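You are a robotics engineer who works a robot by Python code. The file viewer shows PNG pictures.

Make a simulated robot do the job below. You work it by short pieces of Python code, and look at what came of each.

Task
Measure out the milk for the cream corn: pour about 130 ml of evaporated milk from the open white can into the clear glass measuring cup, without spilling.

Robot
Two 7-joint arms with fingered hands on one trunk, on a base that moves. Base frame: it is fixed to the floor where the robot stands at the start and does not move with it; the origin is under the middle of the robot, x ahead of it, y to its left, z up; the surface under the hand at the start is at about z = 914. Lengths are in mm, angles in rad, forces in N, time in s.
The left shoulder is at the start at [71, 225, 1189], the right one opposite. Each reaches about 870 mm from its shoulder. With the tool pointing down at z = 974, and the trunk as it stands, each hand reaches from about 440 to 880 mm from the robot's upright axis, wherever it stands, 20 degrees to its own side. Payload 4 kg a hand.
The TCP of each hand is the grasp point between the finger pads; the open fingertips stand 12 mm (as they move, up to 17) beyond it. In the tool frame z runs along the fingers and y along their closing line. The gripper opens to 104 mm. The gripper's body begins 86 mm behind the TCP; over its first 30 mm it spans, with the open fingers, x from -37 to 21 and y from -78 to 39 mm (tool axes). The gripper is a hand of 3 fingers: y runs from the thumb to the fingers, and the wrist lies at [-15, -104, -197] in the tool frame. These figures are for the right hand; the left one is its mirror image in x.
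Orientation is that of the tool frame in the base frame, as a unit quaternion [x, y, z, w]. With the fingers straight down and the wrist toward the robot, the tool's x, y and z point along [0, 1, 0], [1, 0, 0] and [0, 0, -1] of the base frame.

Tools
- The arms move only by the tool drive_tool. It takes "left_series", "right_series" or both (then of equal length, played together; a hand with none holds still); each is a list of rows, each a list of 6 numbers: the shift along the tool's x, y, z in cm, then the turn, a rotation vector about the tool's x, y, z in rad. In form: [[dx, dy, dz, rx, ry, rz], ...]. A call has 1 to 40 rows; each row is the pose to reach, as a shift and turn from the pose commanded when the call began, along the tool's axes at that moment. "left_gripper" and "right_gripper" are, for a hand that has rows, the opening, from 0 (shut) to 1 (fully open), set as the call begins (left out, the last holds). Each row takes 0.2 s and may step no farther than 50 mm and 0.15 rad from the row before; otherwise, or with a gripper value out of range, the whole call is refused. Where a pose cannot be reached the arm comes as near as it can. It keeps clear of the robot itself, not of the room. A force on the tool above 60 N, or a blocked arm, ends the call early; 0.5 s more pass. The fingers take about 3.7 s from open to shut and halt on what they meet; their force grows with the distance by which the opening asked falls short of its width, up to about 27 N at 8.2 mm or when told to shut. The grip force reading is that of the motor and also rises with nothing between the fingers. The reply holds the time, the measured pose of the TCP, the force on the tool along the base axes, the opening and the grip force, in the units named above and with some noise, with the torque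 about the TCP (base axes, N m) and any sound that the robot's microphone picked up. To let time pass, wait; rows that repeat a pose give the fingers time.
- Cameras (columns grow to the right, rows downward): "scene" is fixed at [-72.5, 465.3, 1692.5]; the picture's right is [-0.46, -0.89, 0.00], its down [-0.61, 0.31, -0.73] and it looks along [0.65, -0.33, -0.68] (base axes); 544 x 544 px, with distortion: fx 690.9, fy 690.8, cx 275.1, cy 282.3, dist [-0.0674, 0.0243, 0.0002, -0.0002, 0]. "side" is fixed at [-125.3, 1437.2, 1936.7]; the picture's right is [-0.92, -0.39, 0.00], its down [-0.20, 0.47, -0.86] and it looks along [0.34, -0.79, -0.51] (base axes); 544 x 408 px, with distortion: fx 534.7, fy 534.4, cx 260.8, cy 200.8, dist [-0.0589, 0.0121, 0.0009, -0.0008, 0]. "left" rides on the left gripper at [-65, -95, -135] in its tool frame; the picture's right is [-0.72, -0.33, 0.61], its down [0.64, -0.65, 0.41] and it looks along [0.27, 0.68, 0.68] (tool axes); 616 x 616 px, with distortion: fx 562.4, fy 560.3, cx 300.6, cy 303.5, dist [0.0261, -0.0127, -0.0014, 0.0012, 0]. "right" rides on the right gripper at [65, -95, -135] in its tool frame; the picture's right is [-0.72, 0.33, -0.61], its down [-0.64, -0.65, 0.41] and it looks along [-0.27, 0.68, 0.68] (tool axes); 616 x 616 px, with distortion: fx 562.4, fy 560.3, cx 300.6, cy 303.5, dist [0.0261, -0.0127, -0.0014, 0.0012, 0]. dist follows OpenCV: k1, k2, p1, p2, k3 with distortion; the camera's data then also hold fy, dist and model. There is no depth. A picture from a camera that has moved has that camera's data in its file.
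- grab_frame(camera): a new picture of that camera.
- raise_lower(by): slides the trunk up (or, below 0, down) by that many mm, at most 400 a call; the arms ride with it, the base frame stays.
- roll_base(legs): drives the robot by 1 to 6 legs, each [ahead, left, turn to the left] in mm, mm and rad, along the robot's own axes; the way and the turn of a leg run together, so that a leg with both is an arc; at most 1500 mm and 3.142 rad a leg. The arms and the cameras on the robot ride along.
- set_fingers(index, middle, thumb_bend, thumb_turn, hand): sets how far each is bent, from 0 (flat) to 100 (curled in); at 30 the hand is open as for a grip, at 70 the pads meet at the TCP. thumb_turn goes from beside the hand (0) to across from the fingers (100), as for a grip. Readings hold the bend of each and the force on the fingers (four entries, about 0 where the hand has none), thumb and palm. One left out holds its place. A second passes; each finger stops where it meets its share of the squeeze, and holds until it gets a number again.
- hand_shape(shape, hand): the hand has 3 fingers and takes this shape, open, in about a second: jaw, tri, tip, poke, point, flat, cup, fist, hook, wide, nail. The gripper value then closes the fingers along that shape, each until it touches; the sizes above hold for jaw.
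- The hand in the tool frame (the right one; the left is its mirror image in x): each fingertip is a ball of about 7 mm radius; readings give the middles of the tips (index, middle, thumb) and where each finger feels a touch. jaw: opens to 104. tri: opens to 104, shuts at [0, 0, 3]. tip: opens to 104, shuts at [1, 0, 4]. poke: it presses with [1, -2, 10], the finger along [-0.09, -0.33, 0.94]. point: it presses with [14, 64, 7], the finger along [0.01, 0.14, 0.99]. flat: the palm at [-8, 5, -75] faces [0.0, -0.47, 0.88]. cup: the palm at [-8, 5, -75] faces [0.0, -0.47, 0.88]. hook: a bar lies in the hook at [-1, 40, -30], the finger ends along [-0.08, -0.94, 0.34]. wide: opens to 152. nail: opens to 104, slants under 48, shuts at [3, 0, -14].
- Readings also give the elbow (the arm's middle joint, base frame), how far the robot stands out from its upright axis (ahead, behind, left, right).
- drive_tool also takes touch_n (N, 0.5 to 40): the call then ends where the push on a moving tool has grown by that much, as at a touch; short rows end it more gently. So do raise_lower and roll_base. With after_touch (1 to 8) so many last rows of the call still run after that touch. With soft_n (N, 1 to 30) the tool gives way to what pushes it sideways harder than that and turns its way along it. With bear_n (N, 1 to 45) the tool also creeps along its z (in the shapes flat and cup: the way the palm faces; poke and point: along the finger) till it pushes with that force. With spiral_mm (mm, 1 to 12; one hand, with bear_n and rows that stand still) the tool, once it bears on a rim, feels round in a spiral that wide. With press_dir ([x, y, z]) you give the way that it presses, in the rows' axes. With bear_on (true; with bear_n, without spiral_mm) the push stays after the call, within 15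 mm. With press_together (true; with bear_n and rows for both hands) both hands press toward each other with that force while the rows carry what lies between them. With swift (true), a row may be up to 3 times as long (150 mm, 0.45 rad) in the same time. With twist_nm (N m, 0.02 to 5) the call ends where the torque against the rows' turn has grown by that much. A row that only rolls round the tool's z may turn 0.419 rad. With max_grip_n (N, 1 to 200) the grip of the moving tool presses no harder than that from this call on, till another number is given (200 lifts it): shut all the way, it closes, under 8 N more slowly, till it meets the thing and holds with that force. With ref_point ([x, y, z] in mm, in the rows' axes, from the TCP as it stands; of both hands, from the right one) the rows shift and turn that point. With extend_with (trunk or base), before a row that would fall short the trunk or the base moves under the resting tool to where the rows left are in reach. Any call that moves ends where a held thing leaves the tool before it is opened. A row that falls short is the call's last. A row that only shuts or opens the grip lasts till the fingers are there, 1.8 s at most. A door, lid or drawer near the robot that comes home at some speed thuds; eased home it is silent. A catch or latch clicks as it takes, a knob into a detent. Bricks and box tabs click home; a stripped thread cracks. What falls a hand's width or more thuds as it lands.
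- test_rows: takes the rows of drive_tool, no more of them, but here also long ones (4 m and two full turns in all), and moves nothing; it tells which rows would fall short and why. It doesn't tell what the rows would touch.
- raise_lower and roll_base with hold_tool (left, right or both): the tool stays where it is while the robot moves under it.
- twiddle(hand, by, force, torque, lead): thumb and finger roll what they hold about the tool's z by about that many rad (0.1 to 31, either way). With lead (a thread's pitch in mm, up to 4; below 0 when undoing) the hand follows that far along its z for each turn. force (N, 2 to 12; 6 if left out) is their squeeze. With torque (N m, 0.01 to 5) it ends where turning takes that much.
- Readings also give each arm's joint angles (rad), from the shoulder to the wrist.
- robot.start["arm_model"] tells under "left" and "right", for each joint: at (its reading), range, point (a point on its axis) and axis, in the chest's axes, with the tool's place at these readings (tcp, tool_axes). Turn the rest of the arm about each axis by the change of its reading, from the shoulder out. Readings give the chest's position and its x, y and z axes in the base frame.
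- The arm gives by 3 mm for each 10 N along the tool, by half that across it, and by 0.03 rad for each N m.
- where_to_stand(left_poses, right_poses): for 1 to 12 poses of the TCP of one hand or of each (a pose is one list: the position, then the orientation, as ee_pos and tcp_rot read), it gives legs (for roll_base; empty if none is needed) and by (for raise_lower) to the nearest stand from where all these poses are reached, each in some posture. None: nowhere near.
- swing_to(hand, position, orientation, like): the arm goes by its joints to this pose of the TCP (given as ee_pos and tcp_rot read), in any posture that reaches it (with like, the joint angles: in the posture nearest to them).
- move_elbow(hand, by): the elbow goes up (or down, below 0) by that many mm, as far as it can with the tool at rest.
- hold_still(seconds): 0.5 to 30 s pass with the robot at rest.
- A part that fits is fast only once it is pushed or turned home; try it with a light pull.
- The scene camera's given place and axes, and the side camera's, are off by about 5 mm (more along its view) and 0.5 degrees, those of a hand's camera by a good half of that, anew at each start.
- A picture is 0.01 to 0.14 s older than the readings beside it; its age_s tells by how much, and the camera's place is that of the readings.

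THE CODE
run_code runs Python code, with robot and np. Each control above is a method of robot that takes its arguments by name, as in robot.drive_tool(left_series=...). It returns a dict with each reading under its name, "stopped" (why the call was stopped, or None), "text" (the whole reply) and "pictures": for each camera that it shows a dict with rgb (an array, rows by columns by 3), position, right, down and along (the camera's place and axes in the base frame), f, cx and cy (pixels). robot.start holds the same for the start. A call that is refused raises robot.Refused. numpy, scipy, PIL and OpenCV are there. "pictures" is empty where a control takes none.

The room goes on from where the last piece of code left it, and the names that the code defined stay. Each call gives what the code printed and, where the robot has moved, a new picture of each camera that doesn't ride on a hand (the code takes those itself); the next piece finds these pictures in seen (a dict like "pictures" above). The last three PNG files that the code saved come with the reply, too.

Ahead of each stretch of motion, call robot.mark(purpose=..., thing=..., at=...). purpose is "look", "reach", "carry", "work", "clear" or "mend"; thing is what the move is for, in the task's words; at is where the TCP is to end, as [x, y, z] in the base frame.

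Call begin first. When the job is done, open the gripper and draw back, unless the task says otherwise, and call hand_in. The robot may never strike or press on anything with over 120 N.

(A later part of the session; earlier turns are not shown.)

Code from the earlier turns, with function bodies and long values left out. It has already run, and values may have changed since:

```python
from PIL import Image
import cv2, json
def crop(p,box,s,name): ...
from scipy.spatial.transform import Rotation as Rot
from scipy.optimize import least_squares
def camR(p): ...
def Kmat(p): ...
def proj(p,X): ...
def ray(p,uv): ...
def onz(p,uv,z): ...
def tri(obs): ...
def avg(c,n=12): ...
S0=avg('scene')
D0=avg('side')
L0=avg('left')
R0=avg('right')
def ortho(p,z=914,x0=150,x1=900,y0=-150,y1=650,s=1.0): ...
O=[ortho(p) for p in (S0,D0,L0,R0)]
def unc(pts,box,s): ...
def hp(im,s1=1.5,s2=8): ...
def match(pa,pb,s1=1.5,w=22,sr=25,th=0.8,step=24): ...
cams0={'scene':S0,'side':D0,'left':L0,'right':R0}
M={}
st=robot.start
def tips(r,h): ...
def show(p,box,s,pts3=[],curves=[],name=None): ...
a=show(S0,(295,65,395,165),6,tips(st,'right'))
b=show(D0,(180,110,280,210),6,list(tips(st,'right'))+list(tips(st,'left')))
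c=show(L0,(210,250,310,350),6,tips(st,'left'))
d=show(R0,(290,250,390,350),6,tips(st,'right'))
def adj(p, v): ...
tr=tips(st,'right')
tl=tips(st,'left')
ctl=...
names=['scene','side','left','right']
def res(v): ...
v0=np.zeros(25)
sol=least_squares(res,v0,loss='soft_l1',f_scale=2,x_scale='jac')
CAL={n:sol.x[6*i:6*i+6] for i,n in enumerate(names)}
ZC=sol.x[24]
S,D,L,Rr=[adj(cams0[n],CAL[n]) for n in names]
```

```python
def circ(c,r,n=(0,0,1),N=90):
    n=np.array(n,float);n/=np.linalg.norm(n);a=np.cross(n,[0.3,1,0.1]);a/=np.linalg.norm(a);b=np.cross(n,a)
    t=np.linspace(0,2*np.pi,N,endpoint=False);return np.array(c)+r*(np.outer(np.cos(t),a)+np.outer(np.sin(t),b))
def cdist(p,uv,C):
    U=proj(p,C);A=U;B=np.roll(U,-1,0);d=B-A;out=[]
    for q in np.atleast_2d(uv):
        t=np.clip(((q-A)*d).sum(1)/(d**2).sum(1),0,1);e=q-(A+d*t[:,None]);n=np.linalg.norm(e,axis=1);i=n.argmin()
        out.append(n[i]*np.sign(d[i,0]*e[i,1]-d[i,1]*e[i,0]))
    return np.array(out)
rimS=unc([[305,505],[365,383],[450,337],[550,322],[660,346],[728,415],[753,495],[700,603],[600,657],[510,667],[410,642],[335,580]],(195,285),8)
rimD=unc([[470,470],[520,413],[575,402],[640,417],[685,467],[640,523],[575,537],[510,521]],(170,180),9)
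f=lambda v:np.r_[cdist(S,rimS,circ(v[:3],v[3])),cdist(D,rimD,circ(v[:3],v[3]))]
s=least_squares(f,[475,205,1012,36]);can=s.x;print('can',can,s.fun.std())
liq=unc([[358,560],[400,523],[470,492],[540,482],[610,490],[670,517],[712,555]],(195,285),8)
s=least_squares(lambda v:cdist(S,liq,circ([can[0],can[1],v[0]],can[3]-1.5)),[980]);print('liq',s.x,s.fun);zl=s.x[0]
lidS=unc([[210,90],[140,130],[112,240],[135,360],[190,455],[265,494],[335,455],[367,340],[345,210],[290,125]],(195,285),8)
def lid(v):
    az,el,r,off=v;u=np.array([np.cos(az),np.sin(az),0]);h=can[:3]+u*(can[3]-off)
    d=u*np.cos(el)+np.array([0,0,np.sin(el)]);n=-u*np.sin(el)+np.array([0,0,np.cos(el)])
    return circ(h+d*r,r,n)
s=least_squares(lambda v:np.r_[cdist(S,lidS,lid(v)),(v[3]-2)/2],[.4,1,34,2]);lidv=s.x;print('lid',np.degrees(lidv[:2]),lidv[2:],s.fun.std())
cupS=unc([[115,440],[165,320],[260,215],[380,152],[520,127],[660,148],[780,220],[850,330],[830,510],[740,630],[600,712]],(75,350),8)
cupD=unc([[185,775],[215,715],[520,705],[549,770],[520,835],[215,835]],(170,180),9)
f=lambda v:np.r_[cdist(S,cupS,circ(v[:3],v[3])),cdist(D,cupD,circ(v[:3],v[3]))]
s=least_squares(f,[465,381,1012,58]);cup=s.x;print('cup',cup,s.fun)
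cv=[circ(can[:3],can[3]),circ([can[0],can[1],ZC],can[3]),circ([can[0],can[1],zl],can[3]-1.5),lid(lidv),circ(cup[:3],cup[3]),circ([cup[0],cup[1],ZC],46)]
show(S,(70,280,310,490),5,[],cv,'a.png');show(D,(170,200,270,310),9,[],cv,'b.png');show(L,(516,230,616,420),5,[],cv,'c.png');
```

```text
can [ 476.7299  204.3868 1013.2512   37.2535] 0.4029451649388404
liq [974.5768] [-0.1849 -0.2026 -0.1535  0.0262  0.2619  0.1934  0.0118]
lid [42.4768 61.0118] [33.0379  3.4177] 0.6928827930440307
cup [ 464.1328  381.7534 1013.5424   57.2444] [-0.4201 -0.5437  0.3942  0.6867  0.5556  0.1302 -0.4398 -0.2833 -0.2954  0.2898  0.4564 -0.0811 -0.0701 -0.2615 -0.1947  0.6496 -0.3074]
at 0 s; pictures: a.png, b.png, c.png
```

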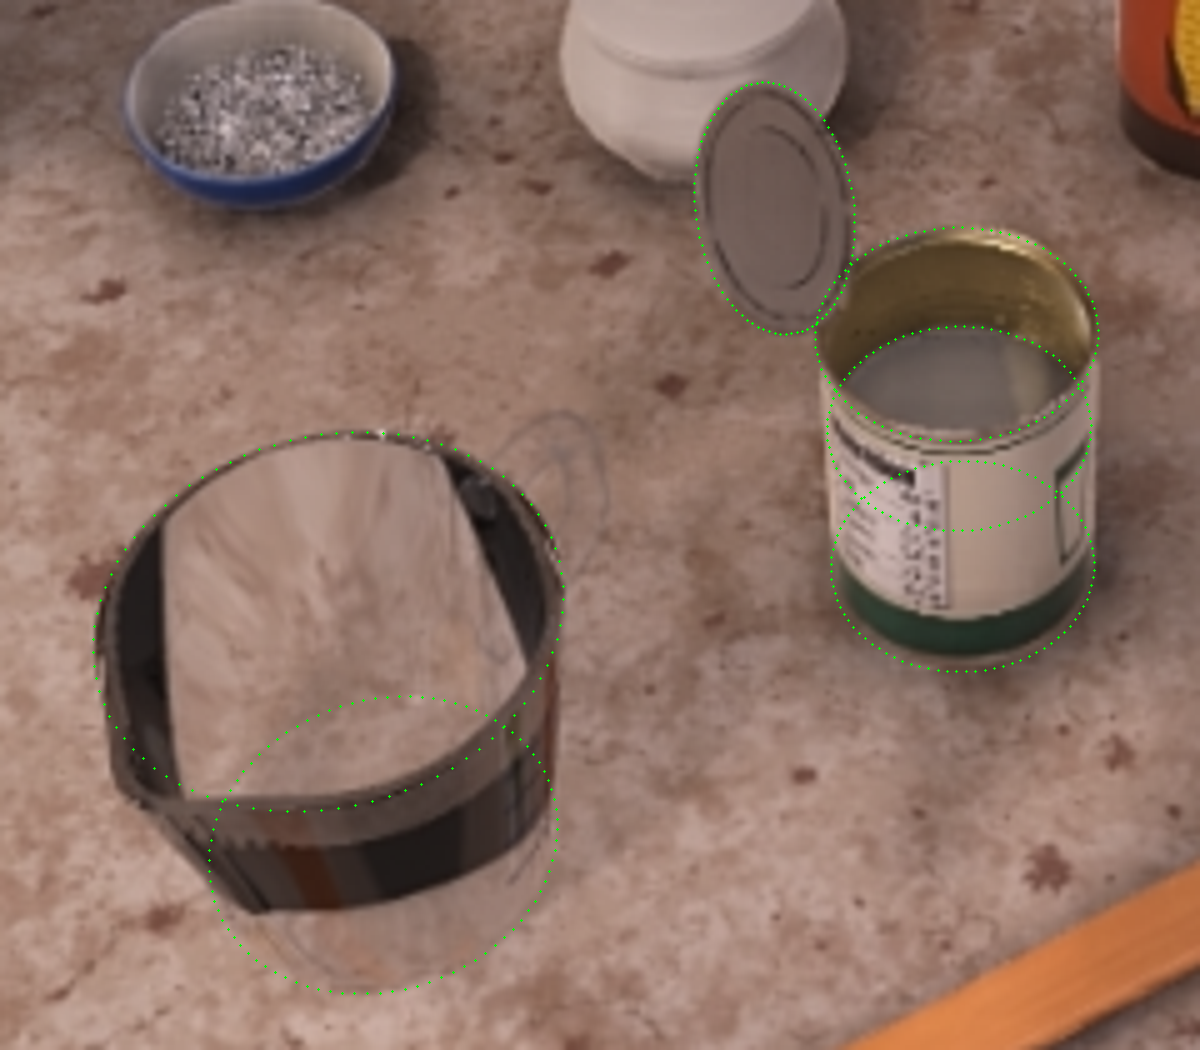

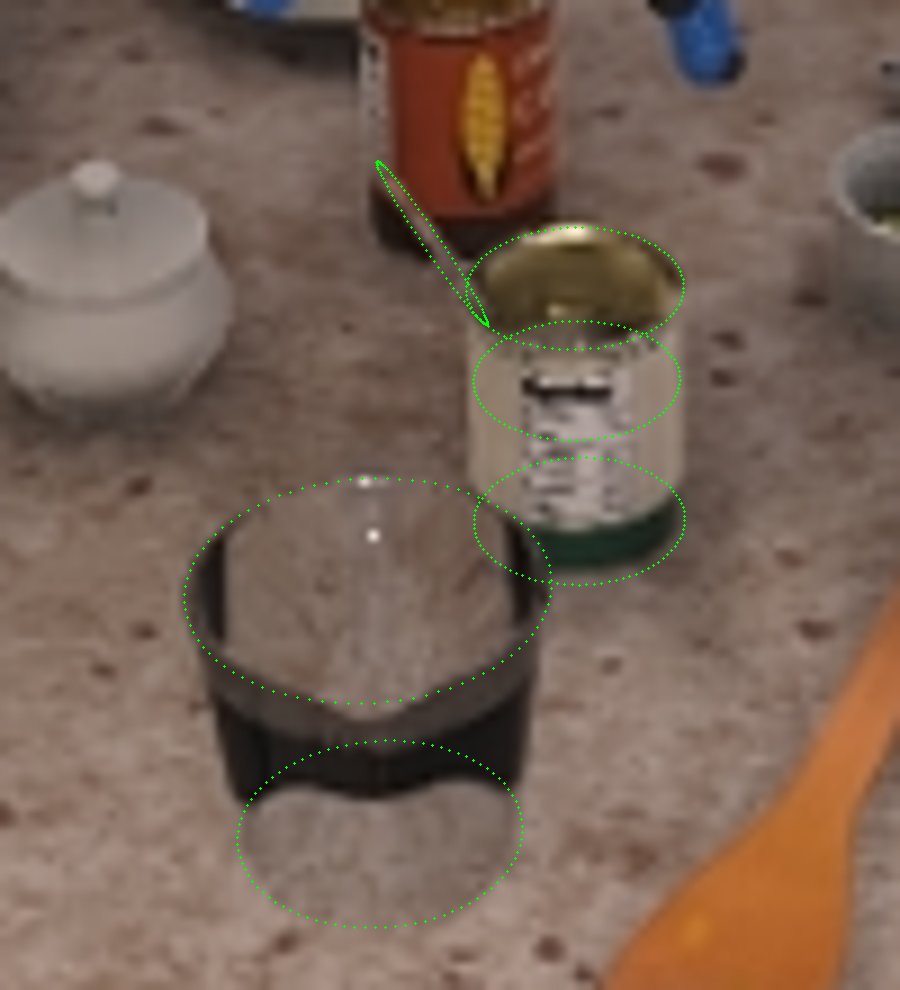

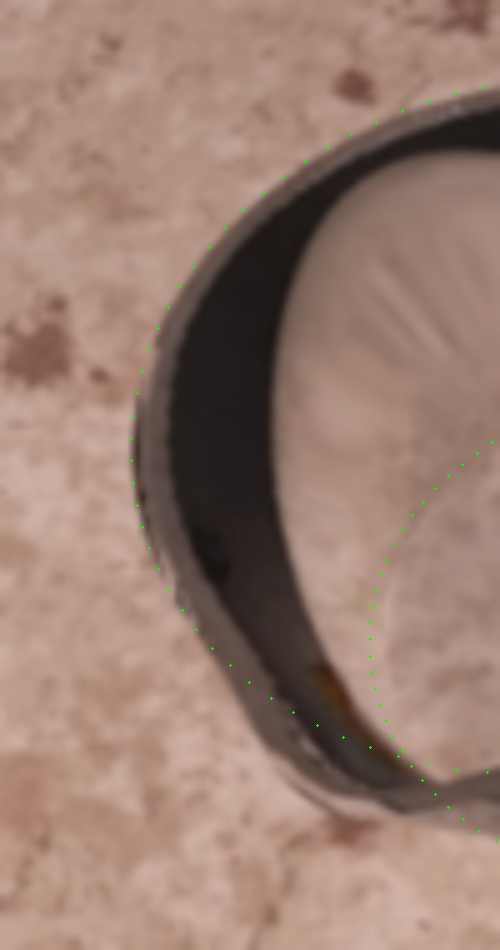

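```python
print('ramekin',tri([(S,[405.5,355]),(D,unc([945,362],(170,180),9))]))
print('corn',tri([(S,[319,251]),(D,unc([460,158],(170,180),9)),(Rr,[145,442])]))
print('sugar knob',tri([(S,[208.5,265]),(D,unc([95,360],(170,180),9)),(Rr,[33,272])]))
print('handle top',onz(S,unc([860,110],(75,350),8),1005),onz(S,unc([860,110],(75,350),8),990))
AM=robot.start['arm_model']['right']
def fk(q,r=st):
    T=np.eye(4);pts=[]
    for i in range(7):
        p=np.array(AM['point'][i]);a=np.array(AM['axis'][i]);pts.append(T[:3,:3]@p+T[:3,3])
        Rm=Rot.from_rotvec(a/np.linalg.norm(a)*(q[i]-AM['at'][i])).as_matrix();A=np.eye(4);A[:3,:3]=Rm;A[:3,3]=p-Rm@p;T=T@A
    C=np.array(r['chest axes']).T;c=np.array(r['chest position'])
    return c+C@(T[:3,:3]@AM['tcp']+T[:3,3]),Rot.from_matrix(C@T[:3,:3]@np.array(AM['tool_axes']).T),np.array(pts)@C.T+c
print(fk(st['right_joint angles'])[0],fk(st['right_joint angles'])[2])
def Rg(psi,p):
    psi,p=np.radians([psi,p]);z=np.array([np.cos(psi)*np.cos(p),np.sin(psi)*np.cos(p),-np.sin(p)]);y=np.array([np.sin(psi),-np.cos(psi),0])
    return Rot.from_matrix(np.c_[np.cross(y,z),y,z])
cmd=[np.array(st['right_ee_pos'],float),Rot.from_quat(st['right_tcp_rot'])]
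def rows(poses,c=None):
    c=c or cmd
    return [[float(a) for a in np.r_[c[1].inv().apply(p-c[0])/10,(c[1].inv()*R).as_rotvec()]] for p,R in poses]
RG=Rg(80,28);PG=np.array([can[0],can[1],963.])+RG.apply([0,0,2])
def pourpose(th,az,rad,h,azc=None):
    azc=az if azc is None else azc
    uc=np.array([np.cos(np.radians(azc)),np.sin(np.radians(azc)),0]);u=np.array([np.cos(np.radians(az)),np.sin(np.radians(az)),0])
    lip0=can[:3]+uc*can[3];Q=Rot.from_rotvec(np.cross([0,0,1],u)*np.radians(th))*Rot.from_euler('z',az-azc,degrees=True)
    lip=cup[:3]-u*rad+[0,0,h]
    return lip+Q.apply(PG-lip0),Q*RG
poses=[(PG+RG.apply([0,0,-100])+[0,0,25],RG),(PG,RG),(PG+[0,0,50],RG),pourpose(25,140,45,45),pourpose(45,140,30,38),pourpose(70,140,27,22)]
t=robot.test_rows(right_series=rows(poses));print(t['text'])
lo,hi=np.array(AM['range']).T
def follow(poses,q,c=None,r=st,n=12):
    p0,R0_=c or cmd;q=np.array(q,float)
    for p,R in poses:
        for s_ in np.linspace(0,1,n+1)[1:]:
            pp=p0+(p-p0)*s_;RR=R0_*Rot.from_rotvec((R0_.inv()*R).as_rotvec()*s_);q0=q.copy()
            def f(x):
                a,b,_=fk(x,r);return np.r_[a-pp,200*(b.inv()*RR).as_rotvec(),3*(x-q0)]
            q=least_squares(f,np.clip(q,lo+1e-3,hi-1e-3),bounds=(lo,hi)).x
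        a,b,pts=fk(q,r);print(p.round(),'q',q.round(2),'elb',pts[3].round(),'wr',pts[5].round(),'cam',(p+R.apply([65,-95,-135])).round())
        p0,R0_=p,R
follow(poses,st['right_joint angles'])
```

```text
ramekin (array([415.6051,   8.1624, 954.8035]), [array([-0.2313, -0.6582]), array([0.2117, 0.262 ])])
corn (array([ 597.9939,   48.3029, 1022.9173]), [array([-0.1877,  0.0717]), array([0.0848, 0.0681]), array([ 0.3562, -0.0139])])
sugar knob (array([ 667.8809,  199.8079, 1002.6868]), [array([-0.6319, -0.745 ]), array([0.3342, 0.3765]), array([0.6273, 0.3992])])
handle top [[ 502.6933  306.0883 1005.    ]] [[515.0532 302.7721 990.    ]]
[ 500.0041   83.2943 1312.2874] [[  69.6011 -154.6986 1188.8341]
 [  87.8623 -215.7353 1217.9292]
 [ 169.4798 -228.1481 1266.9566]
 [ 358.8762 -228.3283 1390.1034]
 [ 387.9049 -137.6451 1438.271 ]
 [ 395.5041   67.7825 1509.4851]
 [ 428.5915   67.8922 1465.5995]]
right hand would fall short: row 1, 2, 3, 4, 5, 6 (row 1: joint 5 at its end (1 is at the shoulder); short by 19.0 mm and 0.07 rad; another posture of the arm reaches the last pose; with extend_with the robot looks for a place from which the rows are in reach)
right fingertips at the last pose, as now bent (base frame): [[561.0, 343.0, 1100.0], [570.0, 329.0, 1099.0], [499.0, 315.0, 1005.0]]
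[ 462.  119. 1034.] q [ 0.82  0.6  -0.96  2.29 -2.86  1.17 -0.98] elb [ 325. -350. 1024.] wr [ 341.  -46. 1128.] cam [ 353.   48. 1155.]
[477. 206. 962.] q [ 2.61 -0.4  -2.45  1.93 -2.86  1.01  1.49] elb [ 218.   54. 1340.] wr [ 326.   60. 1038.] cam [ 368.  135. 1083.]
[ 477.  206. 1012.] q [ 2.14  0.26 -2.07  2.03 -2.86  1.03  0.55] elb [ 362. -131. 1362.] wr [ 335.   61. 1105.] cam [ 368.  135. 1133.]
[ 541.  319. 1028.] q [ 2.44 -0.23 -2.29  1.5  -2.62  0.8   0.47] elb [ 270.   14. 1351.] wr [ 381.  180. 1099.] cam [ 396.  279. 1121.]
[ 536.  324. 1041.] q [ 2.59 -0.36 -2.33  1.48 -2.46  0.87  0.24] elb [ 223.   48. 1346.] wr [ 358.  200. 1097.] cam [ 370.  301. 1100.]
[ 532.  327. 1052.] q [ 2.56 -0.4  -2.28  1.44 -2.45  1.09 -0.2 ] elb [ 223.   54. 1332.] wr [ 341.  214. 1080.] cam [ 355.  313. 1058.]
at 0 s; pictures: scene, side
```

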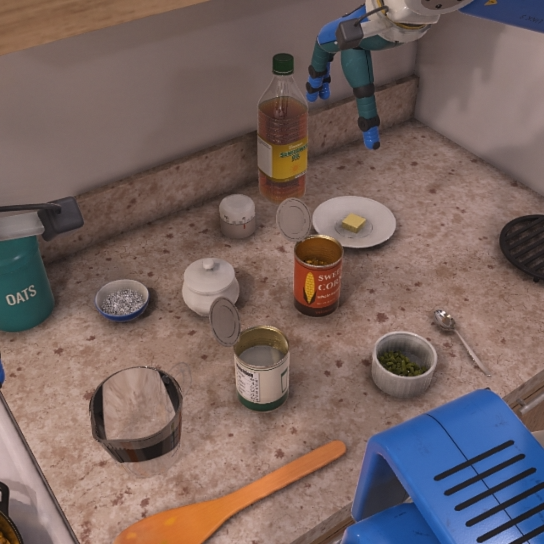

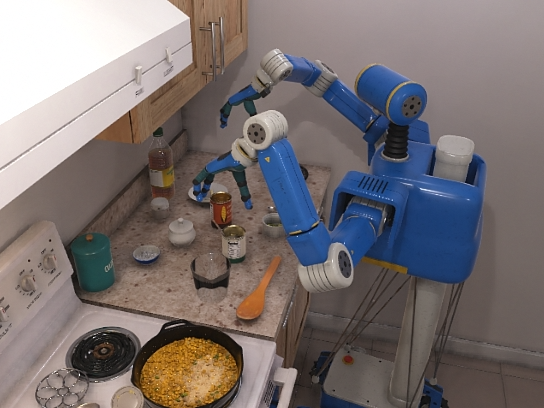

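```python
print('spout',tri([(S,unc([170,715],(75,350),8)),(D,unc([370,905],(170,180),9)),(L,unc([320,790],(516,230),5))]))
az=np.radians(-62);uh=np.array([np.cos(az),np.sin(az),0]);nh=np.array([-uh[1],uh[0],0])
for uv in [[730,235],[775,185],[820,140],[865,125],[900,170],[905,240],[875,330],[755,480],[860,95],[925,170],[935,240]]:
    d=ray(S,unc(uv,(75,350),8))[0];t=(cup[:3]-S['position'])@nh/(d@nh);X=S['position']+t*d;print(uv,round((X-cup[:3])@uh),round(X[2]))
def fkh(q,h,r=st):
    AM=robot.start['arm_model'][h]
    Rt=np.eye(3);tt=np.zeros(3);pts=[]
    Rs=Rot.from_rotvec(np.array(AM['axis'])*(np.array(q)-AM['at'])[:,None]).as_matrix()
    for i in range(7):
        p=np.array(AM['point'][i]);pts.append(Rt@p+tt);tt=tt+Rt@(p-Rs[i]@p);Rt=Rt@Rs[i]
    C=np.array(r['chest axes']).T;c=np.array(r['chest position'])+[3.7,3,-2.3]
    return c+C@(Rt@AM['tcp']+tt),Rot.from_matrix(C@Rt@np.array(AM['tool_axes']).T),np.array(pts)@C.T+c
def iks(p,R,h,ez,n=8,r=st):
    lo,hi=np.array(robot.start['arm_model'][h]['range']).T;out=[];sg=1 if h=='left' else -1
    for j5,j6 in [(0,1),(0,-1),(2.2,1),(2.2,-1),(-2.2,1),(-2.2,-1)]:
      for j7 in (-1.5,1.5):
        def f(x):
            a,b,pts=fkh(x,h,r);return np.r_[a-p,200*(b.inv()*R).as_rotvec(),.3*(pts[3][2]-ez)]
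        s=least_squares(f,[.5,.6,sg*1.0,1.8,j5,j6,j7],bounds=(lo,hi),max_nfev=40)
        if s.cost<.5 and not any(np.abs(s.x-o).max()<.05 for o in out): out.append(s.x)
    return out
for h,psis in (('right',(45,65,85)),('left',(-40,-20,0,20))):
    for psi in psis:
        for ez in (1020,1120,1220):
            for q in iks(np.array([477,204,962.]),Rg(psi,28),h,ez):
                pts=fkh(q,h)[2];print(h,psi,ez,q.round(2),pts[3].round(),pts[5].round())
```

```text
spout (array([ 434.1504,  440.8263, 1013.0307]), [array([0.0088, 0.3264]), array([-0.4355, -0.1953]), array([1.2991, 0.9465])])
[730, 235] 54 1003
[775, 185] 66 1004
[820, 140] 77 1005
[865, 125] 87 998
[900, 170] 93 980
[905, 240] 92 963
[875, 330] 82 949
[755, 480] 50 942
[860, 95] 87 1006
[925, 170] 99 975
[935, 240] 99 956
right 45 1020 [ 1.03  0.05 -1.39  1.82 -0.2  -1.84  2.81] [ 354. -161. 1020.] [ 275.  150. 1041.]
right 45 1220 [ 1.75  0.03 -1.82  1.82  0.52 -1.72 -2.72] [ 390.  -91. 1220.] [ 275.  150. 1041.]
right 45 1220 [ 1.75  0.03 -1.82  1.82 -2.62  1.72  0.42] [ 390.  -91. 1220.] [ 275.  150. 1041.]
right 65 1020 [ 0.98  0.27 -1.36  1.98 -0.16 -1.45  2.65] [ 359. -232. 1020.] [ 306.   84. 1041.]
right 65 1220 [ 1.68  0.24 -1.86  1.97  0.21 -1.43 -2.88] [ 411. -162. 1220.] [ 306.   84. 1041.]
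right 85 1020 [ 0.92  0.43 -1.25  1.99 -0.   -0.97  2.39] [ 351. -288. 1020.] [ 357.   33. 1041.]
right 85 1120 [ 1.27  0.49 -1.56  2.   -0.03 -0.98  2.84] [ 399. -276. 1120.] [ 357.   33. 1041.]
right 85 1220 [ 1.62  0.44 -1.87  1.99 -0.06 -1.   -3.  ] [ 415. -228. 1220.] [ 357.   33. 1041.]
left -40 1020 [ 0.05  1.02 -0.09  2.   -1.06  1.12  0.75] [ 117.  500. 1020.] [ 416.  391. 1068.]
left -40 1020 [ 0.05  1.02 -0.09  2.    2.08 -1.12 -2.39] [ 117.  500. 1020.] [ 416.  391. 1068.]
left -40 1120 [ 0.19  1.37 -0.43  2.01 -0.67  0.84  0.47] [ 135.  537. 1120.] [ 416.  391. 1068.]
left -40 1120 [ 0.19  1.37 -0.43  2.01  2.47 -0.84 -2.67] [ 134.  537. 1120.] [ 416.  391. 1068.]
left -40 1220 [ 0.82  1.62 -1.26  2.03 -0.13  0.7   0.  ] [ 172.  535. 1220.] [ 416.  391. 1068.]
left -20 1020 [-0.12  1.03 -0.04  2.23 -1.39  0.76  1.13] [  72.  503. 1020.] [ 356.  359. 1068.]
left -20 1020 [-0.12  1.03 -0.04  2.23  1.75 -0.76 -2.02] [  72.  503. 1020.] [ 356.  359. 1068.]
left -20 1120 [-0.03  1.39 -0.29  2.24 -1.02  0.42  0.89] [  96.  542. 1120.] [ 356.  359. 1068.]
left -20 1120 [-0.03  1.39 -0.29  2.24  2.12 -0.42 -2.25] [  96.  542. 1120.] [ 356.  359. 1068.]
left -20 1220 [ 0.53  1.69 -1.02  2.27  0.1   0.24 -0.12] [ 140.  542. 1220.] [ 356.  359. 1068.]
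left 0 1020 [-0.17  1.04 -0.13  2.43 -2.19  0.59  1.94] [  58.  503. 1020.] [ 310.  308. 1068.]
left 0 1020 [-0.17  1.04 -0.13  2.43  0.95 -0.59 -1.21] [  58.  503. 1020.] [ 310.  308. 1068.]
left 0 1120 [-0.03  1.4  -0.38  2.44 -2.63  0.33  2.57] [  95.  542. 1120.] [ 310.  308. 1068.]
left 0 1120 [-0.03  1.4  -0.38  2.44  0.51 -0.33 -0.57] [  95.  542. 1120.] [ 310.  308. 1068.]
left 0 1220 [ 0.64  1.68 -1.19  2.47 -0.53 -0.33  0.61] [ 148.  541. 1220.] [ 310.  308. 1068.]
at 0 s; pictures: none, as the robot has not moved
```

```python
def RgL(psi,p): return Rg(psi,p)*Rot.from_euler('z',np.pi)
for psi in (-70,-50,-30,-10,10):
  for pit in (28,):
    for ez in (1020,1120,1220):
        for q in iks(np.array([477,204,962.]),RgL(psi,pit),'left',ez):
            pts=fkh(q,'left')[2];print(psi,pit,ez,q.round(2),pts[3].round(),pts[5].round())
cmdL=[np.array(st['left_ee_pos'],float),Rot.from_quat(st['left_tcp_rot'])]
for psi in (-50,-30,-10,10):
    R_=RgL(psi,28);p_=np.array([477,204,962.])
    print(psi,robot.test_rows(left_series=rows([(p_+R_.apply([0,0,-100])+[0,0,25],R_),(p_,R_)],cmdL))['text'])
```

```text
-70 28 1020 [-0.24  1.03 -0.09  2.33 -2.35  0.51 -1.69] [  41.  501. 1020.] [ 317.  339. 1041.]
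-70 28 1020 [-0.24  1.03 -0.09  2.33  0.79 -0.51  1.45] [  40.  501. 1020.] [ 317.  339. 1041.]
-70 28 1120 [-0.11  1.4  -0.36  2.33  0.16 -0.32  2.3 ] [  81.  542. 1120.] [ 317.  339. 1041.]
-70 28 1220 [ 0.62  1.69 -1.26  2.37  2.46  0.44  0.19] [ 144.  542. 1220.] [ 317.  339. 1041.]
-50 28 1020 [-0.19  1.05 -0.31  2.49 -0.03 -0.85  2.26] [  54.  502. 1020.] [ 281.  276. 1041.]
-50 28 1120 [ 0.11  1.41 -0.69  2.51 -0.24 -0.9   2.78] [ 115.  540. 1120.] [ 281.  276. 1041.]
-50 left hand would fall short: row 1, 2 (row 1: joint 4 at its end (1 is at the shoulder); short by 98.0 mm and 0.332 rad; another posture of the arm reaches the last pose; with extend_with the robot looks for a place from which the rows are in reach)
left fingertips at the last pose, as now bent (base frame): [[523.0, 236.0, 968.0], [519.0, 242.0, 952.0], [431.0, 164.0, 962.0]]
-30 left hand would fall short: row 1, 2 (row 1: joint 4 at its end (1 is at the shoulder); short by 179.0 mm and 0.698 rad; the last pose is in reach with the trunk moved by 50.0 mm; with extend_with the robot looks for a place from which the rows are in reach)
left fingertips at the last pose, as now bent (base frame): [[509.0, 251.0, 968.0], [503.0, 255.0, 952.0], [447.0, 151.0, 962.0]]
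-10 left hand would fall short: row 1, 2 (row 1: joint 4 at its end (1 is at the shoulder); short by 224.0 mm and 0.942 rad; another posture of the arm reaches the last pose; with extend_with the robot looks for a place from which the rows are in reach)
left fingertips at the last pose, as now bent (base frame): [[491.0, 259.0, 968.0], [484.0, 262.0, 952.0], [467.0, 145.0, 962.0]]
10 left hand would fall short: row 1, 2 (row 1: joint 4 at its end (1 is at the shoulder); short by 262.0 mm and 1.222 rad; another posture of the arm reaches the last pose; with extend_with the robot looks for a place from which the rows are in reach)
left fingertips at the last pose, as now bent (base frame): [[470.0, 261.0, 968.0], [463.0, 261.0, 952.0], [487.0, 145.0, 963.0]]
at 0 s; pictures: scene, side
```

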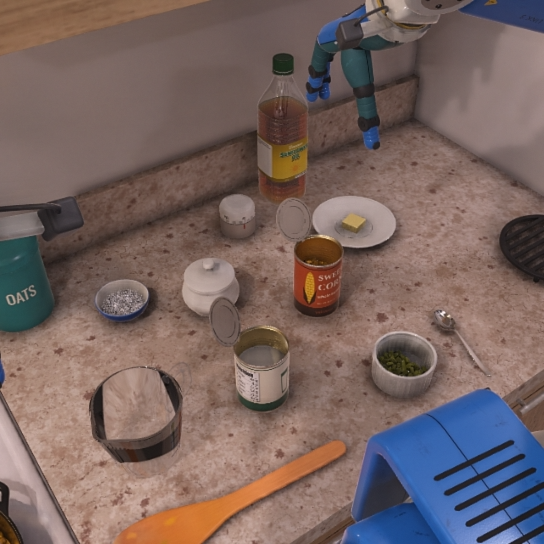

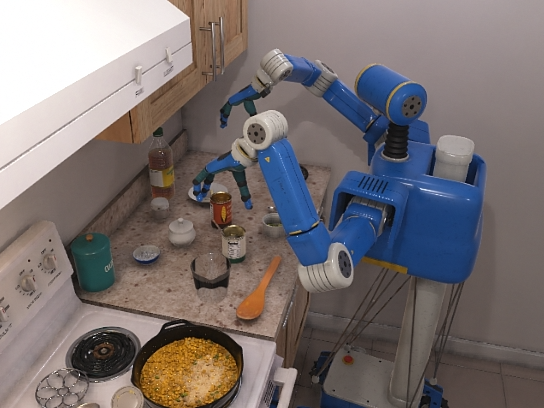

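```python
def seg(a,b,ra,rb,n=8): return [np.r_[np.array(a)*(1-t)+np.array(b)*t,ra*(1-t)+rb*t] for t in np.linspace(0,1,n)]
def handm(w=44):
    H=seg([0,-w,3],[0,-w-2,-25],9,12)+seg([0,-w-2,-25],[0,-46,-58],11,13)+seg([0,-46,-58],[0,-45,-105],13,22)
    for x in (8,-13): H+=seg([x,w,3],[x*1.2,w+12,-20],8,10)+seg([x*1.2,w+12,-20],[x*1.3,58,-48],10,11)+seg([x*1.3,58,-48],[x*1.3,25,-82],11,14)+seg([x*1.3,25,-82],[x*1.3,-55,-125],16,22)
    H+=seg([-15,-75,-155],[-15,-104,-197],42,50)+seg([30,-90,-145],[65,-95,-140],15,28)
    return np.array(H)
cupP=[]
for a in np.radians(np.arange(0,360,4)):
    for z,r in ((1013.5,57.5),(1000,56),(985,54.5),(970,53),(950,51)): cupP.append([cup[0]+r*np.cos(a),cup[1]+r*np.sin(a),z])
for r,z in ((60,1012),(66,1012),(72,1012),(78,1012),(84,1010),(90,1006),(95,1000),(99,990),(101,975),(100,956)):
    for l in (-7,0,7): cupP.append(np.r_[cup[:2],z]+uh*r+nh*l)
cupP=np.array(cupP)
def clear(p,R):
    H=handm();W=R.apply(H[:,:3])+p
    dh=(np.linalg.norm(W[:,None]-cupP[None],axis=2)-H[:,3:]).min()
    Q=R*RG.inv();Y=Q.inv().apply(cupP-p)+PG
    dr=np.linalg.norm(Y[:,:2]-can[:2],axis=1)-can[3];dz=np.maximum(Y[:,2]-can[2],ZC-Y[:,2])
    dc=np.where((dr>0)&(dz>0),np.hypot(dr,dz),np.maximum(dr,dz)).min()
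    dl=np.linalg.norm(lid(lidv)[:,None]-Y[None],axis=2).min()
    return round(dh,1),round(dc,1),round(dl,1)
RG=Rg(82,28);PG=np.array([can[0],can[1],963.])+RG.apply([0,0,2])
for azc in (125,135):
  for az in (150,160,170):
    print(azc,az,[clear(*pourpose(th,az,rad,h,azc)) for th,rad,h in ((30,45,45),(44,32,38),(50,30,34),(58,28,28),(67,26,24))])
PP=PG+RG.apply([0,0,-85])+[0,0,30]
print(PP)
for ez in (1060,1120):
    for q in iks(PP,RG,'right',ez): print(ez,q.round(2),fkh(q,'right')[2][[3,5]].round().tolist())
qpre=[q for q in iks(PP,RG,'right',1080) if q[5]<0][0]
q0=np.array(st['right_joint angles'])
for t in np.linspace(0,1,11):
    a,b,pts=fkh(q0+(qpre-q0)*t,'right');H=handm(59);W=b.apply(H[:,:3])+a
    print(round(t,1),a.round(),'z',b.apply([0,0,1]).round(2),'min',(W-H[:,3:]).min(0).round(),'max',(W+H[:,3:]).max(0).round(),'elb',pts[3].round())
follow([(PG,RG),(PG+[0,0,40],RG),pourpose(30,160,45,45,132),pourpose(44,160,32,38,132),pourpose(67,160,26,24,132)],qpre,[PP,RG])
```

```text
125 150 [(np.float64(-0.5), np.float64(11.8), np.float64(56.7)), (np.float64(-1.2), np.float64(8.2), np.float64(51.3)), (np.float64(-0.6), np.float64(8.5), np.float64(47.8)), (np.float64(0.4), np.float64(8.2), np.float64(41.7)), (np.float64(3.3), np.float64(9.9), np.float64(35.6))]
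125 160 [(np.float64(11.1), np.float64(11.7), np.float64(56.7)), (np.float64(9.1), np.float64(8.1), np.float64(51.3)), (np.float64(9.8), np.float64(8.4), np.float64(47.8)), (np.float64(10.3), np.float64(8.1), np.float64(41.7)), (np.float64(12.6), np.float64(9.8), np.float64(35.6))]
125 170 [(np.float64(13.8), np.float64(11.8), np.float64(56.7)), (np.float64(10.9), np.float64(8.2), np.float64(51.3)), (np.float64(12.3), np.float64(8.5), np.float64(47.8)), (np.float64(14.0), np.float64(8.2), np.float64(41.7)), (np.float64(16.0), np.float64(9.9), np.float64(35.6))]
135 150 [(np.float64(-0.8), np.float64(11.8), np.float64(60.8)), (np.float64(-1.6), np.float64(8.2), np.float64(55.1)), (np.float64(-1.1), np.float64(8.5), np.float64(51.6)), (np.float64(-0.7), np.float64(8.2), np.float64(45.6)), (np.float64(1.8), np.float64(9.9), np.float64(40.3))]
135 160 [(np.float64(8.1), np.float64(11.7), np.float64(60.8)), (np.float64(5.5), np.float64(8.1), np.float64(55.1)), (np.float64(7.1), np.float64(8.4), np.float64(51.6)), (np.float64(7.0), np.float64(8.1), np.float64(45.6)), (np.float64(9.1), np.float64(9.8), np.float64(40.3))]
135 170 [(np.float64(8.0), np.float64(11.8), np.float64(60.8)), (np.float64(5.4), np.float64(8.2), np.float64(55.1)), (np.float64(7.1), np.float64(8.5), np.float64(51.6)), (np.float64(9.4), np.float64(8.2), np.float64(45.6)), (np.float64(11.4), np.float64(9.9), np.float64(40.3))]
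[ 466.5306  131.8153 1031.9661]
1060 [ 0.96  0.65 -1.14  2.28  0.16 -1.12  2.39] [[351.0, -350.0, 1060.0], [338.0, -33.0, 1111.0]]
1120 [ 1.16  0.72 -1.32  2.29  0.13 -1.09  2.62] [[373.0, -352.0, 1120.0], [338.0, -33.0, 1111.0]]
0.0 [ 504.   86. 1310.] z [ 0.  0. -1.] min [ 350.   21. 1298.] max [ 585.  179. 1557.] elb [ 363. -225. 1388.]
0.1 [ 478.  153. 1264.] z [-0.22  0.43 -0.88] min [ 368.   15. 1232.] max [ 563.  188. 1510.] elb [ 378. -237. 1359.]
0.2 [ 443.  205. 1246.] z [-0.37  0.76 -0.54] min [ 381.    7. 1190.] max [ 521.  223. 1463.] elb [ 390. -250. 1328.]
0.3 [ 418.  237. 1247.] z [-0.31  0.94 -0.12] min [ 387.   -1. 1167.] max [ 523.  250. 1416.] elb [ 399. -263. 1297.]
0.4 [ 411.  250. 1254.] z [-0.04  0.98  0.18] min [ 364.  -11. 1171.] max [ 536.  271. 1370.] elb [ 404. -276. 1265.]
0.5 [ 420.  250. 1251.] z [0.31 0.93 0.2 ] min [ 340.  -22. 1188.] max [ 514.  282. 1327.] elb [ 406. -289. 1233.]
0.6 [ 436.  240. 1232.] z [ 0.53  0.85 -0.02] min [ 350.  -33. 1129.] max [ 496.  282. 1286.] elb [ 403. -302. 1200.]
0.7 [ 453.  224. 1200.] z [ 0.51  0.8  -0.32] min [ 345.  -45. 1108.] max [ 488.  269. 1278.] elb [ 398. -315. 1169.]
0.8 [ 465.  202. 1155.] z [ 0.34  0.79 -0.51] min [ 308.  -57. 1094.] max [ 501.  242. 1241.] elb [ 388. -328. 1138.]
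0.9 [ 472.  172. 1099.] z [ 0.16  0.83 -0.53] min [ 308.  -70. 1056.] max [ 545.  198. 1190.] elb [ 375. -340. 1108.]
1.0 [ 467.  132. 1032.] z [ 0.12  0.87 -0.47] min [ 288.  -83. 1011.] max [ 545.  152. 1183.] elb [ 359. -352. 1080.]
[477. 206. 962.] q [ 0.98  0.41 -1.31  1.97 -0.04 -1.04  2.5 ] elb [ 357. -280. 1034.] wr [ 348.   41. 1041.] cam [ 371.  132. 1083.]
[ 477.  206. 1002.] q [ 1.04  0.43 -1.26  2.03  0.06 -1.1   2.47] elb [ 369. -278. 1055.] wr [ 348.   41. 1081.] cam [ 371.  132. 1123.]
[ 560.  348. 1032.] q [ 1.56  0.16 -1.48  1.27  0.36 -0.4   2.04] elb [ 403. -147. 1186.] wr [ 482.  157. 1119.] cam [ 447.  252. 1129.]
[ 552.  351. 1040.] q [ 1.57  0.15 -1.48  1.34  0.17 -0.54  1.99] elb [ 402. -142. 1189.] wr [ 455.  167. 1122.] cam [ 419.  262. 1116.]
[ 547.  353. 1051.] q [ 1.63  0.12 -1.55  1.41 -0.05 -0.73  1.9 ] elb [ 399. -129. 1202.] wr [ 421.  180. 1115.] cam [ 392.  272. 1083.]
at 0 s; pictures: none, as the robot has not moved
```

```python
print(onz(S,[[415,120],[480,157],[540,192]],914),onz(Rr,[[478,520],[478,610]],914))
print('grill',onz(S,[[500,245],[540,278],[535,215]],930))
RG=Rg(85,28);PG=np.array([can[0],can[1],963.])+RG.apply([0,0,2])
PP=PG+RG.apply([0,0,-85])+[0,0,22]
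qpre=[q for q in iks(PP,RG,'right',1100) if q[5]<0][0];print(PP,qpre,fkh(qpre,'right')[2][[3,5]])
for t in np.linspace(0.6,1,9):
    a,b,pts=fkh(q0+(qpre-q0)*t,'right');H=handm(59);W=b.apply(H[:,:3])+a
    d=lambda C:(np.linalg.norm(W[:,None]-C[None],axis=2)-H[:,3:]).min().round()
    print(round(t,2),a.round(),'lid',d(lid(lidv)),'can',d(circ(can[:3],can[3])),'corn',d(circ([598,48,1023],38)))
print([clear(*pourpose(th,166,rad,h,128)) for th,rad,h in ((30,45,45),(44,32,38),(50,30,34),(58,28,28),(67,26,24))])
```

```text
[[ 993.9007 -427.2319  914.    ]
 [ 811.7305 -460.7825  914.    ]
 [ 662.4129 -486.797   914.    ]] [[ 852.6582 -466.9283  914.    ]
 [ 733.5333 -487.9029  914.    ]]
grill [[ 561.0697 -295.1903  930.    ]
 [ 465.4895 -298.9111  930.    ]
 [ 597.6877 -409.0892  930.    ]]
[ 470.3427  131.381  1023.9661] [ 1.0793  0.731  -1.2633  2.257   0.1526 -0.9937  2.509 ] [[ 362.6604 -361.166  1100.    ]
 [ 350.4761  -40.0588 1103.2508]]
0.6 [ 440.  234. 1215.] lid 138.0 can 148.0 corn 149.0
0.65 [ 447.  227. 1200.] lid 112.0 can 144.0 corn 161.0
0.7 [ 454.  219. 1183.] lid 94.0 can 121.0 corn 174.0
0.75 [ 459.  210. 1163.] lid 90.0 can 92.0 corn 161.0
0.8 [ 465.  199. 1141.] lid 96.0 can 67.0 corn 154.0
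0.85 [ 469.  186. 1116.] lid 84.0 can 51.0 corn 150.0
0.9 [ 472.  171. 1088.] lid 59.0 can 43.0 corn 122.0
0.95 [ 473.  153. 1057.] lid 53.0 can 42.0 corn 70.0
1.0 [ 470.  131. 1024.] lid 71.0 can 46.0 corn 29.0
[(np.float64(13.8), np.float64(11.8), np.float64(57.8)), (np.float64(10.9), np.float64(8.2), np.float64(52.3)), (np.float64(12.3), np.float64(8.5), np.float64(48.8)), (np.float64(14.0), np.float64(8.2), np.float64(42.6)), (np.float64(16.0), np.float64(9.9), np.float64(36.8))]
at 0 s; pictures: none, as the robot has not moved
```

```python
RG=Rg(83,28);PG=np.array([can[0],can[1],963.])+RG.apply([0,0,2])
PP=PG+RG.apply([0,0,-82])+[0,0,22]
qpre=[q for q in iks(PP,RG,'right',1100) if q[5]<0][0]
robot.mark(purpose='reach',thing='open white can of evaporated milk',at=[float(a) for a in PG])
r=robot.swing_to(hand='right',position=[float(a) for a in PP],orientation=[float(a) for a in RG.as_quat()],like=[float(a) for a in qpre])
print(r['text']);print(PP,RG.as_quat());rPP=r
cmd=[PP.copy(),RG]
R1_0=avg('right',6);R1=adj(R1_0,CAL['right'])
show(R1,(0,0,616,616),2,[],cv,'a.png');
```

```text
t: 5.8
left_ee_pos: [352.1, 501.4, 1318.7]
left_tcp_rot: [0.707, 0.707, -0.002, 0.0]
left_contact_force: [-0.3, 0.3, 0.1]
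left_wrist_torque: [0.03, 0.03, -0.05]
left_gripper_width: 103.8
left_gripper_force: 0.0
left_shape: jaw
left_bend: [30.0, 30.0, 30.0, 97.0]
left_finger forces: [0.1, 0.1, 0.0, 0.1, 0.0, 0.1]
left_fingertips: [[-5.6, 57.9, 2.8], [10.1, 58.9, 4.3], [0.4, -58.1, 2.2]]
left_joint angles: [0.063, 1.639, 1.009, 1.684, 1.672, -1.984, 0.197]
left_elbow: [90.5, 542.0, 1237.8]
right_ee_pos: [468.7, 132.8, 1022.4]
right_tcp_rot: [0.643, 0.568, 0.387, -0.339]
right_contact_force: [-0.8, 0.6, -0.5]
right_wrist_torque: [-0.01, -0.01, 0.03]
right_gripper_width: 103.5
right_gripper_force: 0.0
right_shape: jaw
right_bend: [30.0, 30.0, 30.0, 97.0]
right_finger forces: [0.0, 0.1, 0.0, 0.0, 0.0, 0.1]
right_fingertips: [[6.2, 58.2, 3.1], [-10.7, 59.0, 4.1], [0.2, -59.4, 1.9]]
right_joint angles: [1.023, 0.679, -1.225, 2.255, 0.124, -1.065, 2.471]
right_elbow: [356.5, -354.2, 1080.1]
trunk travel left (down, up): [-604.0, 336.0]
robot x, y, heading: [-0.3, -1.1, 0.0]
stands out: [541.0, 306.0, 601.0, 414.0]
chest position: [2.3, 2.1, 1189.5]
chest axes: [[1.0, 0.0, -0.0018], [0.0, 1.0, -0.0017], [0.0018, 0.0017, 1.0]]
[ 468.1215  134.2775 1022.5577] [ 0.642   0.568   0.3857 -0.3413]
at 6 s; pictures: scene, side, a.png
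```

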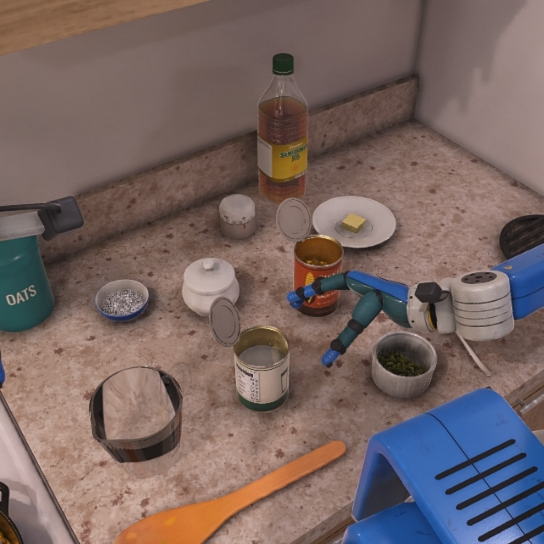

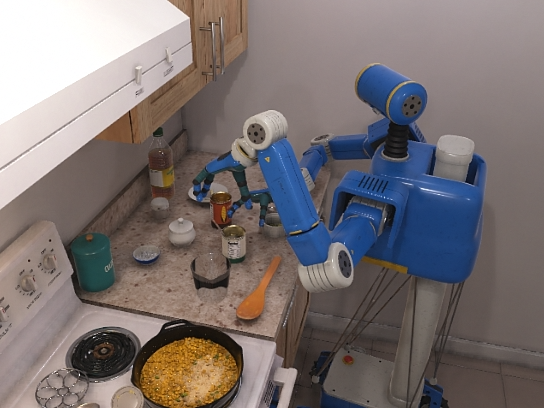

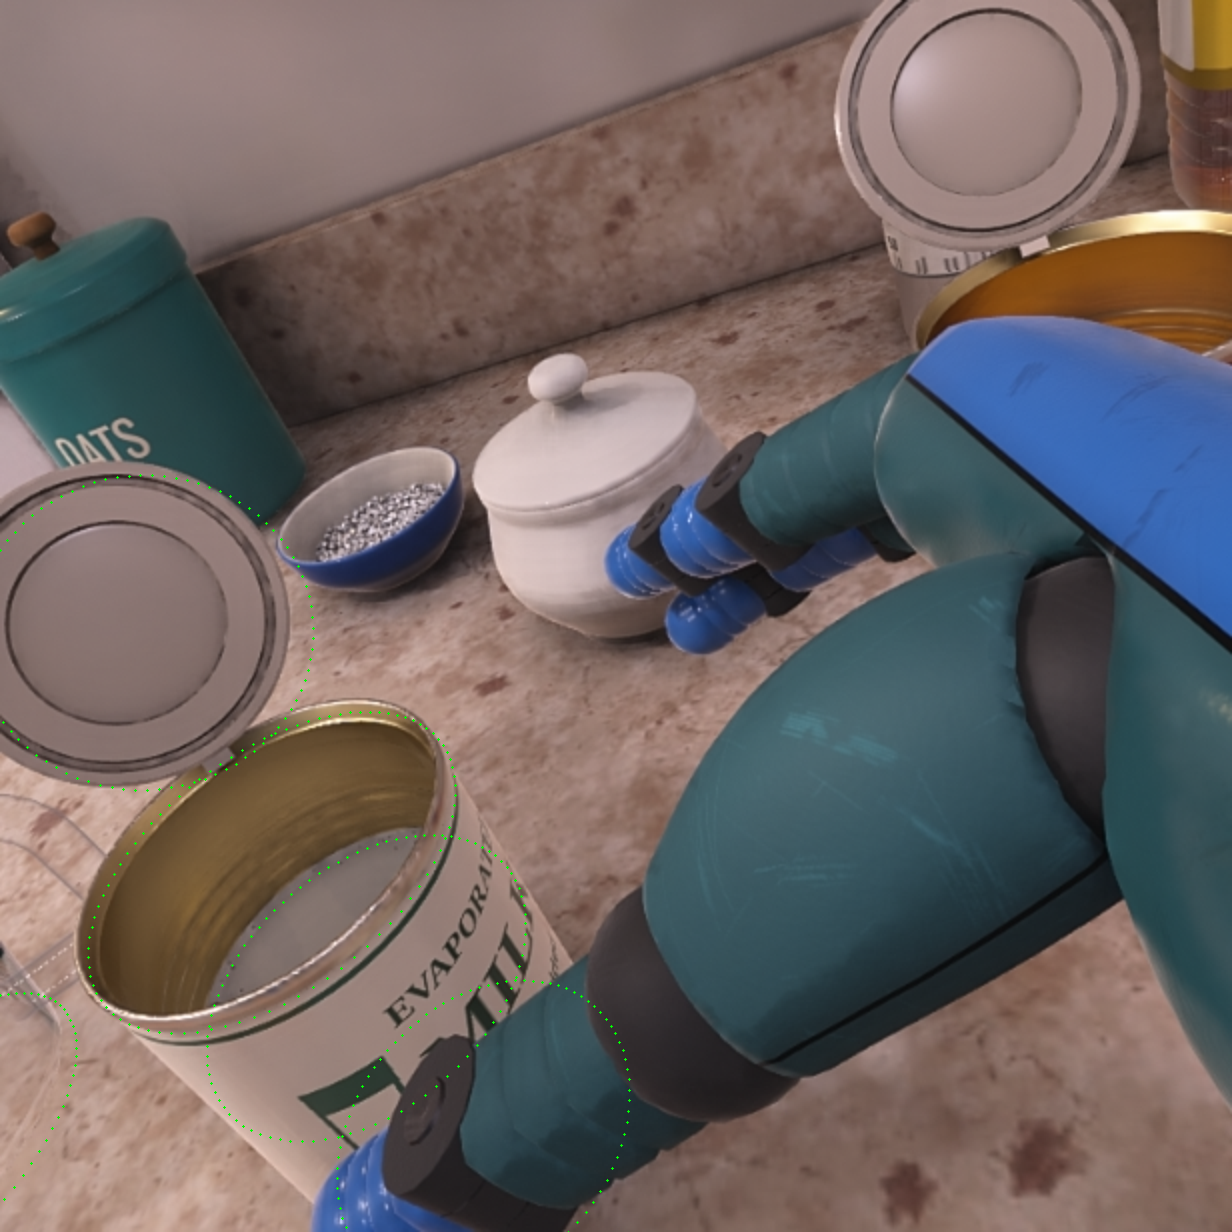

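```python
crop(R1,(20,335,270,545),5,'a.png')
S1=adj(avg('scene',6),CAL['scene'])
show(S1,(200,240,500,420),4,list(tips(rPP,'right'))+[RG.apply([-15,-104,-197])+PP],[],'b.png');
```

```text
at 6 s; pictures: a.png, b.png
```

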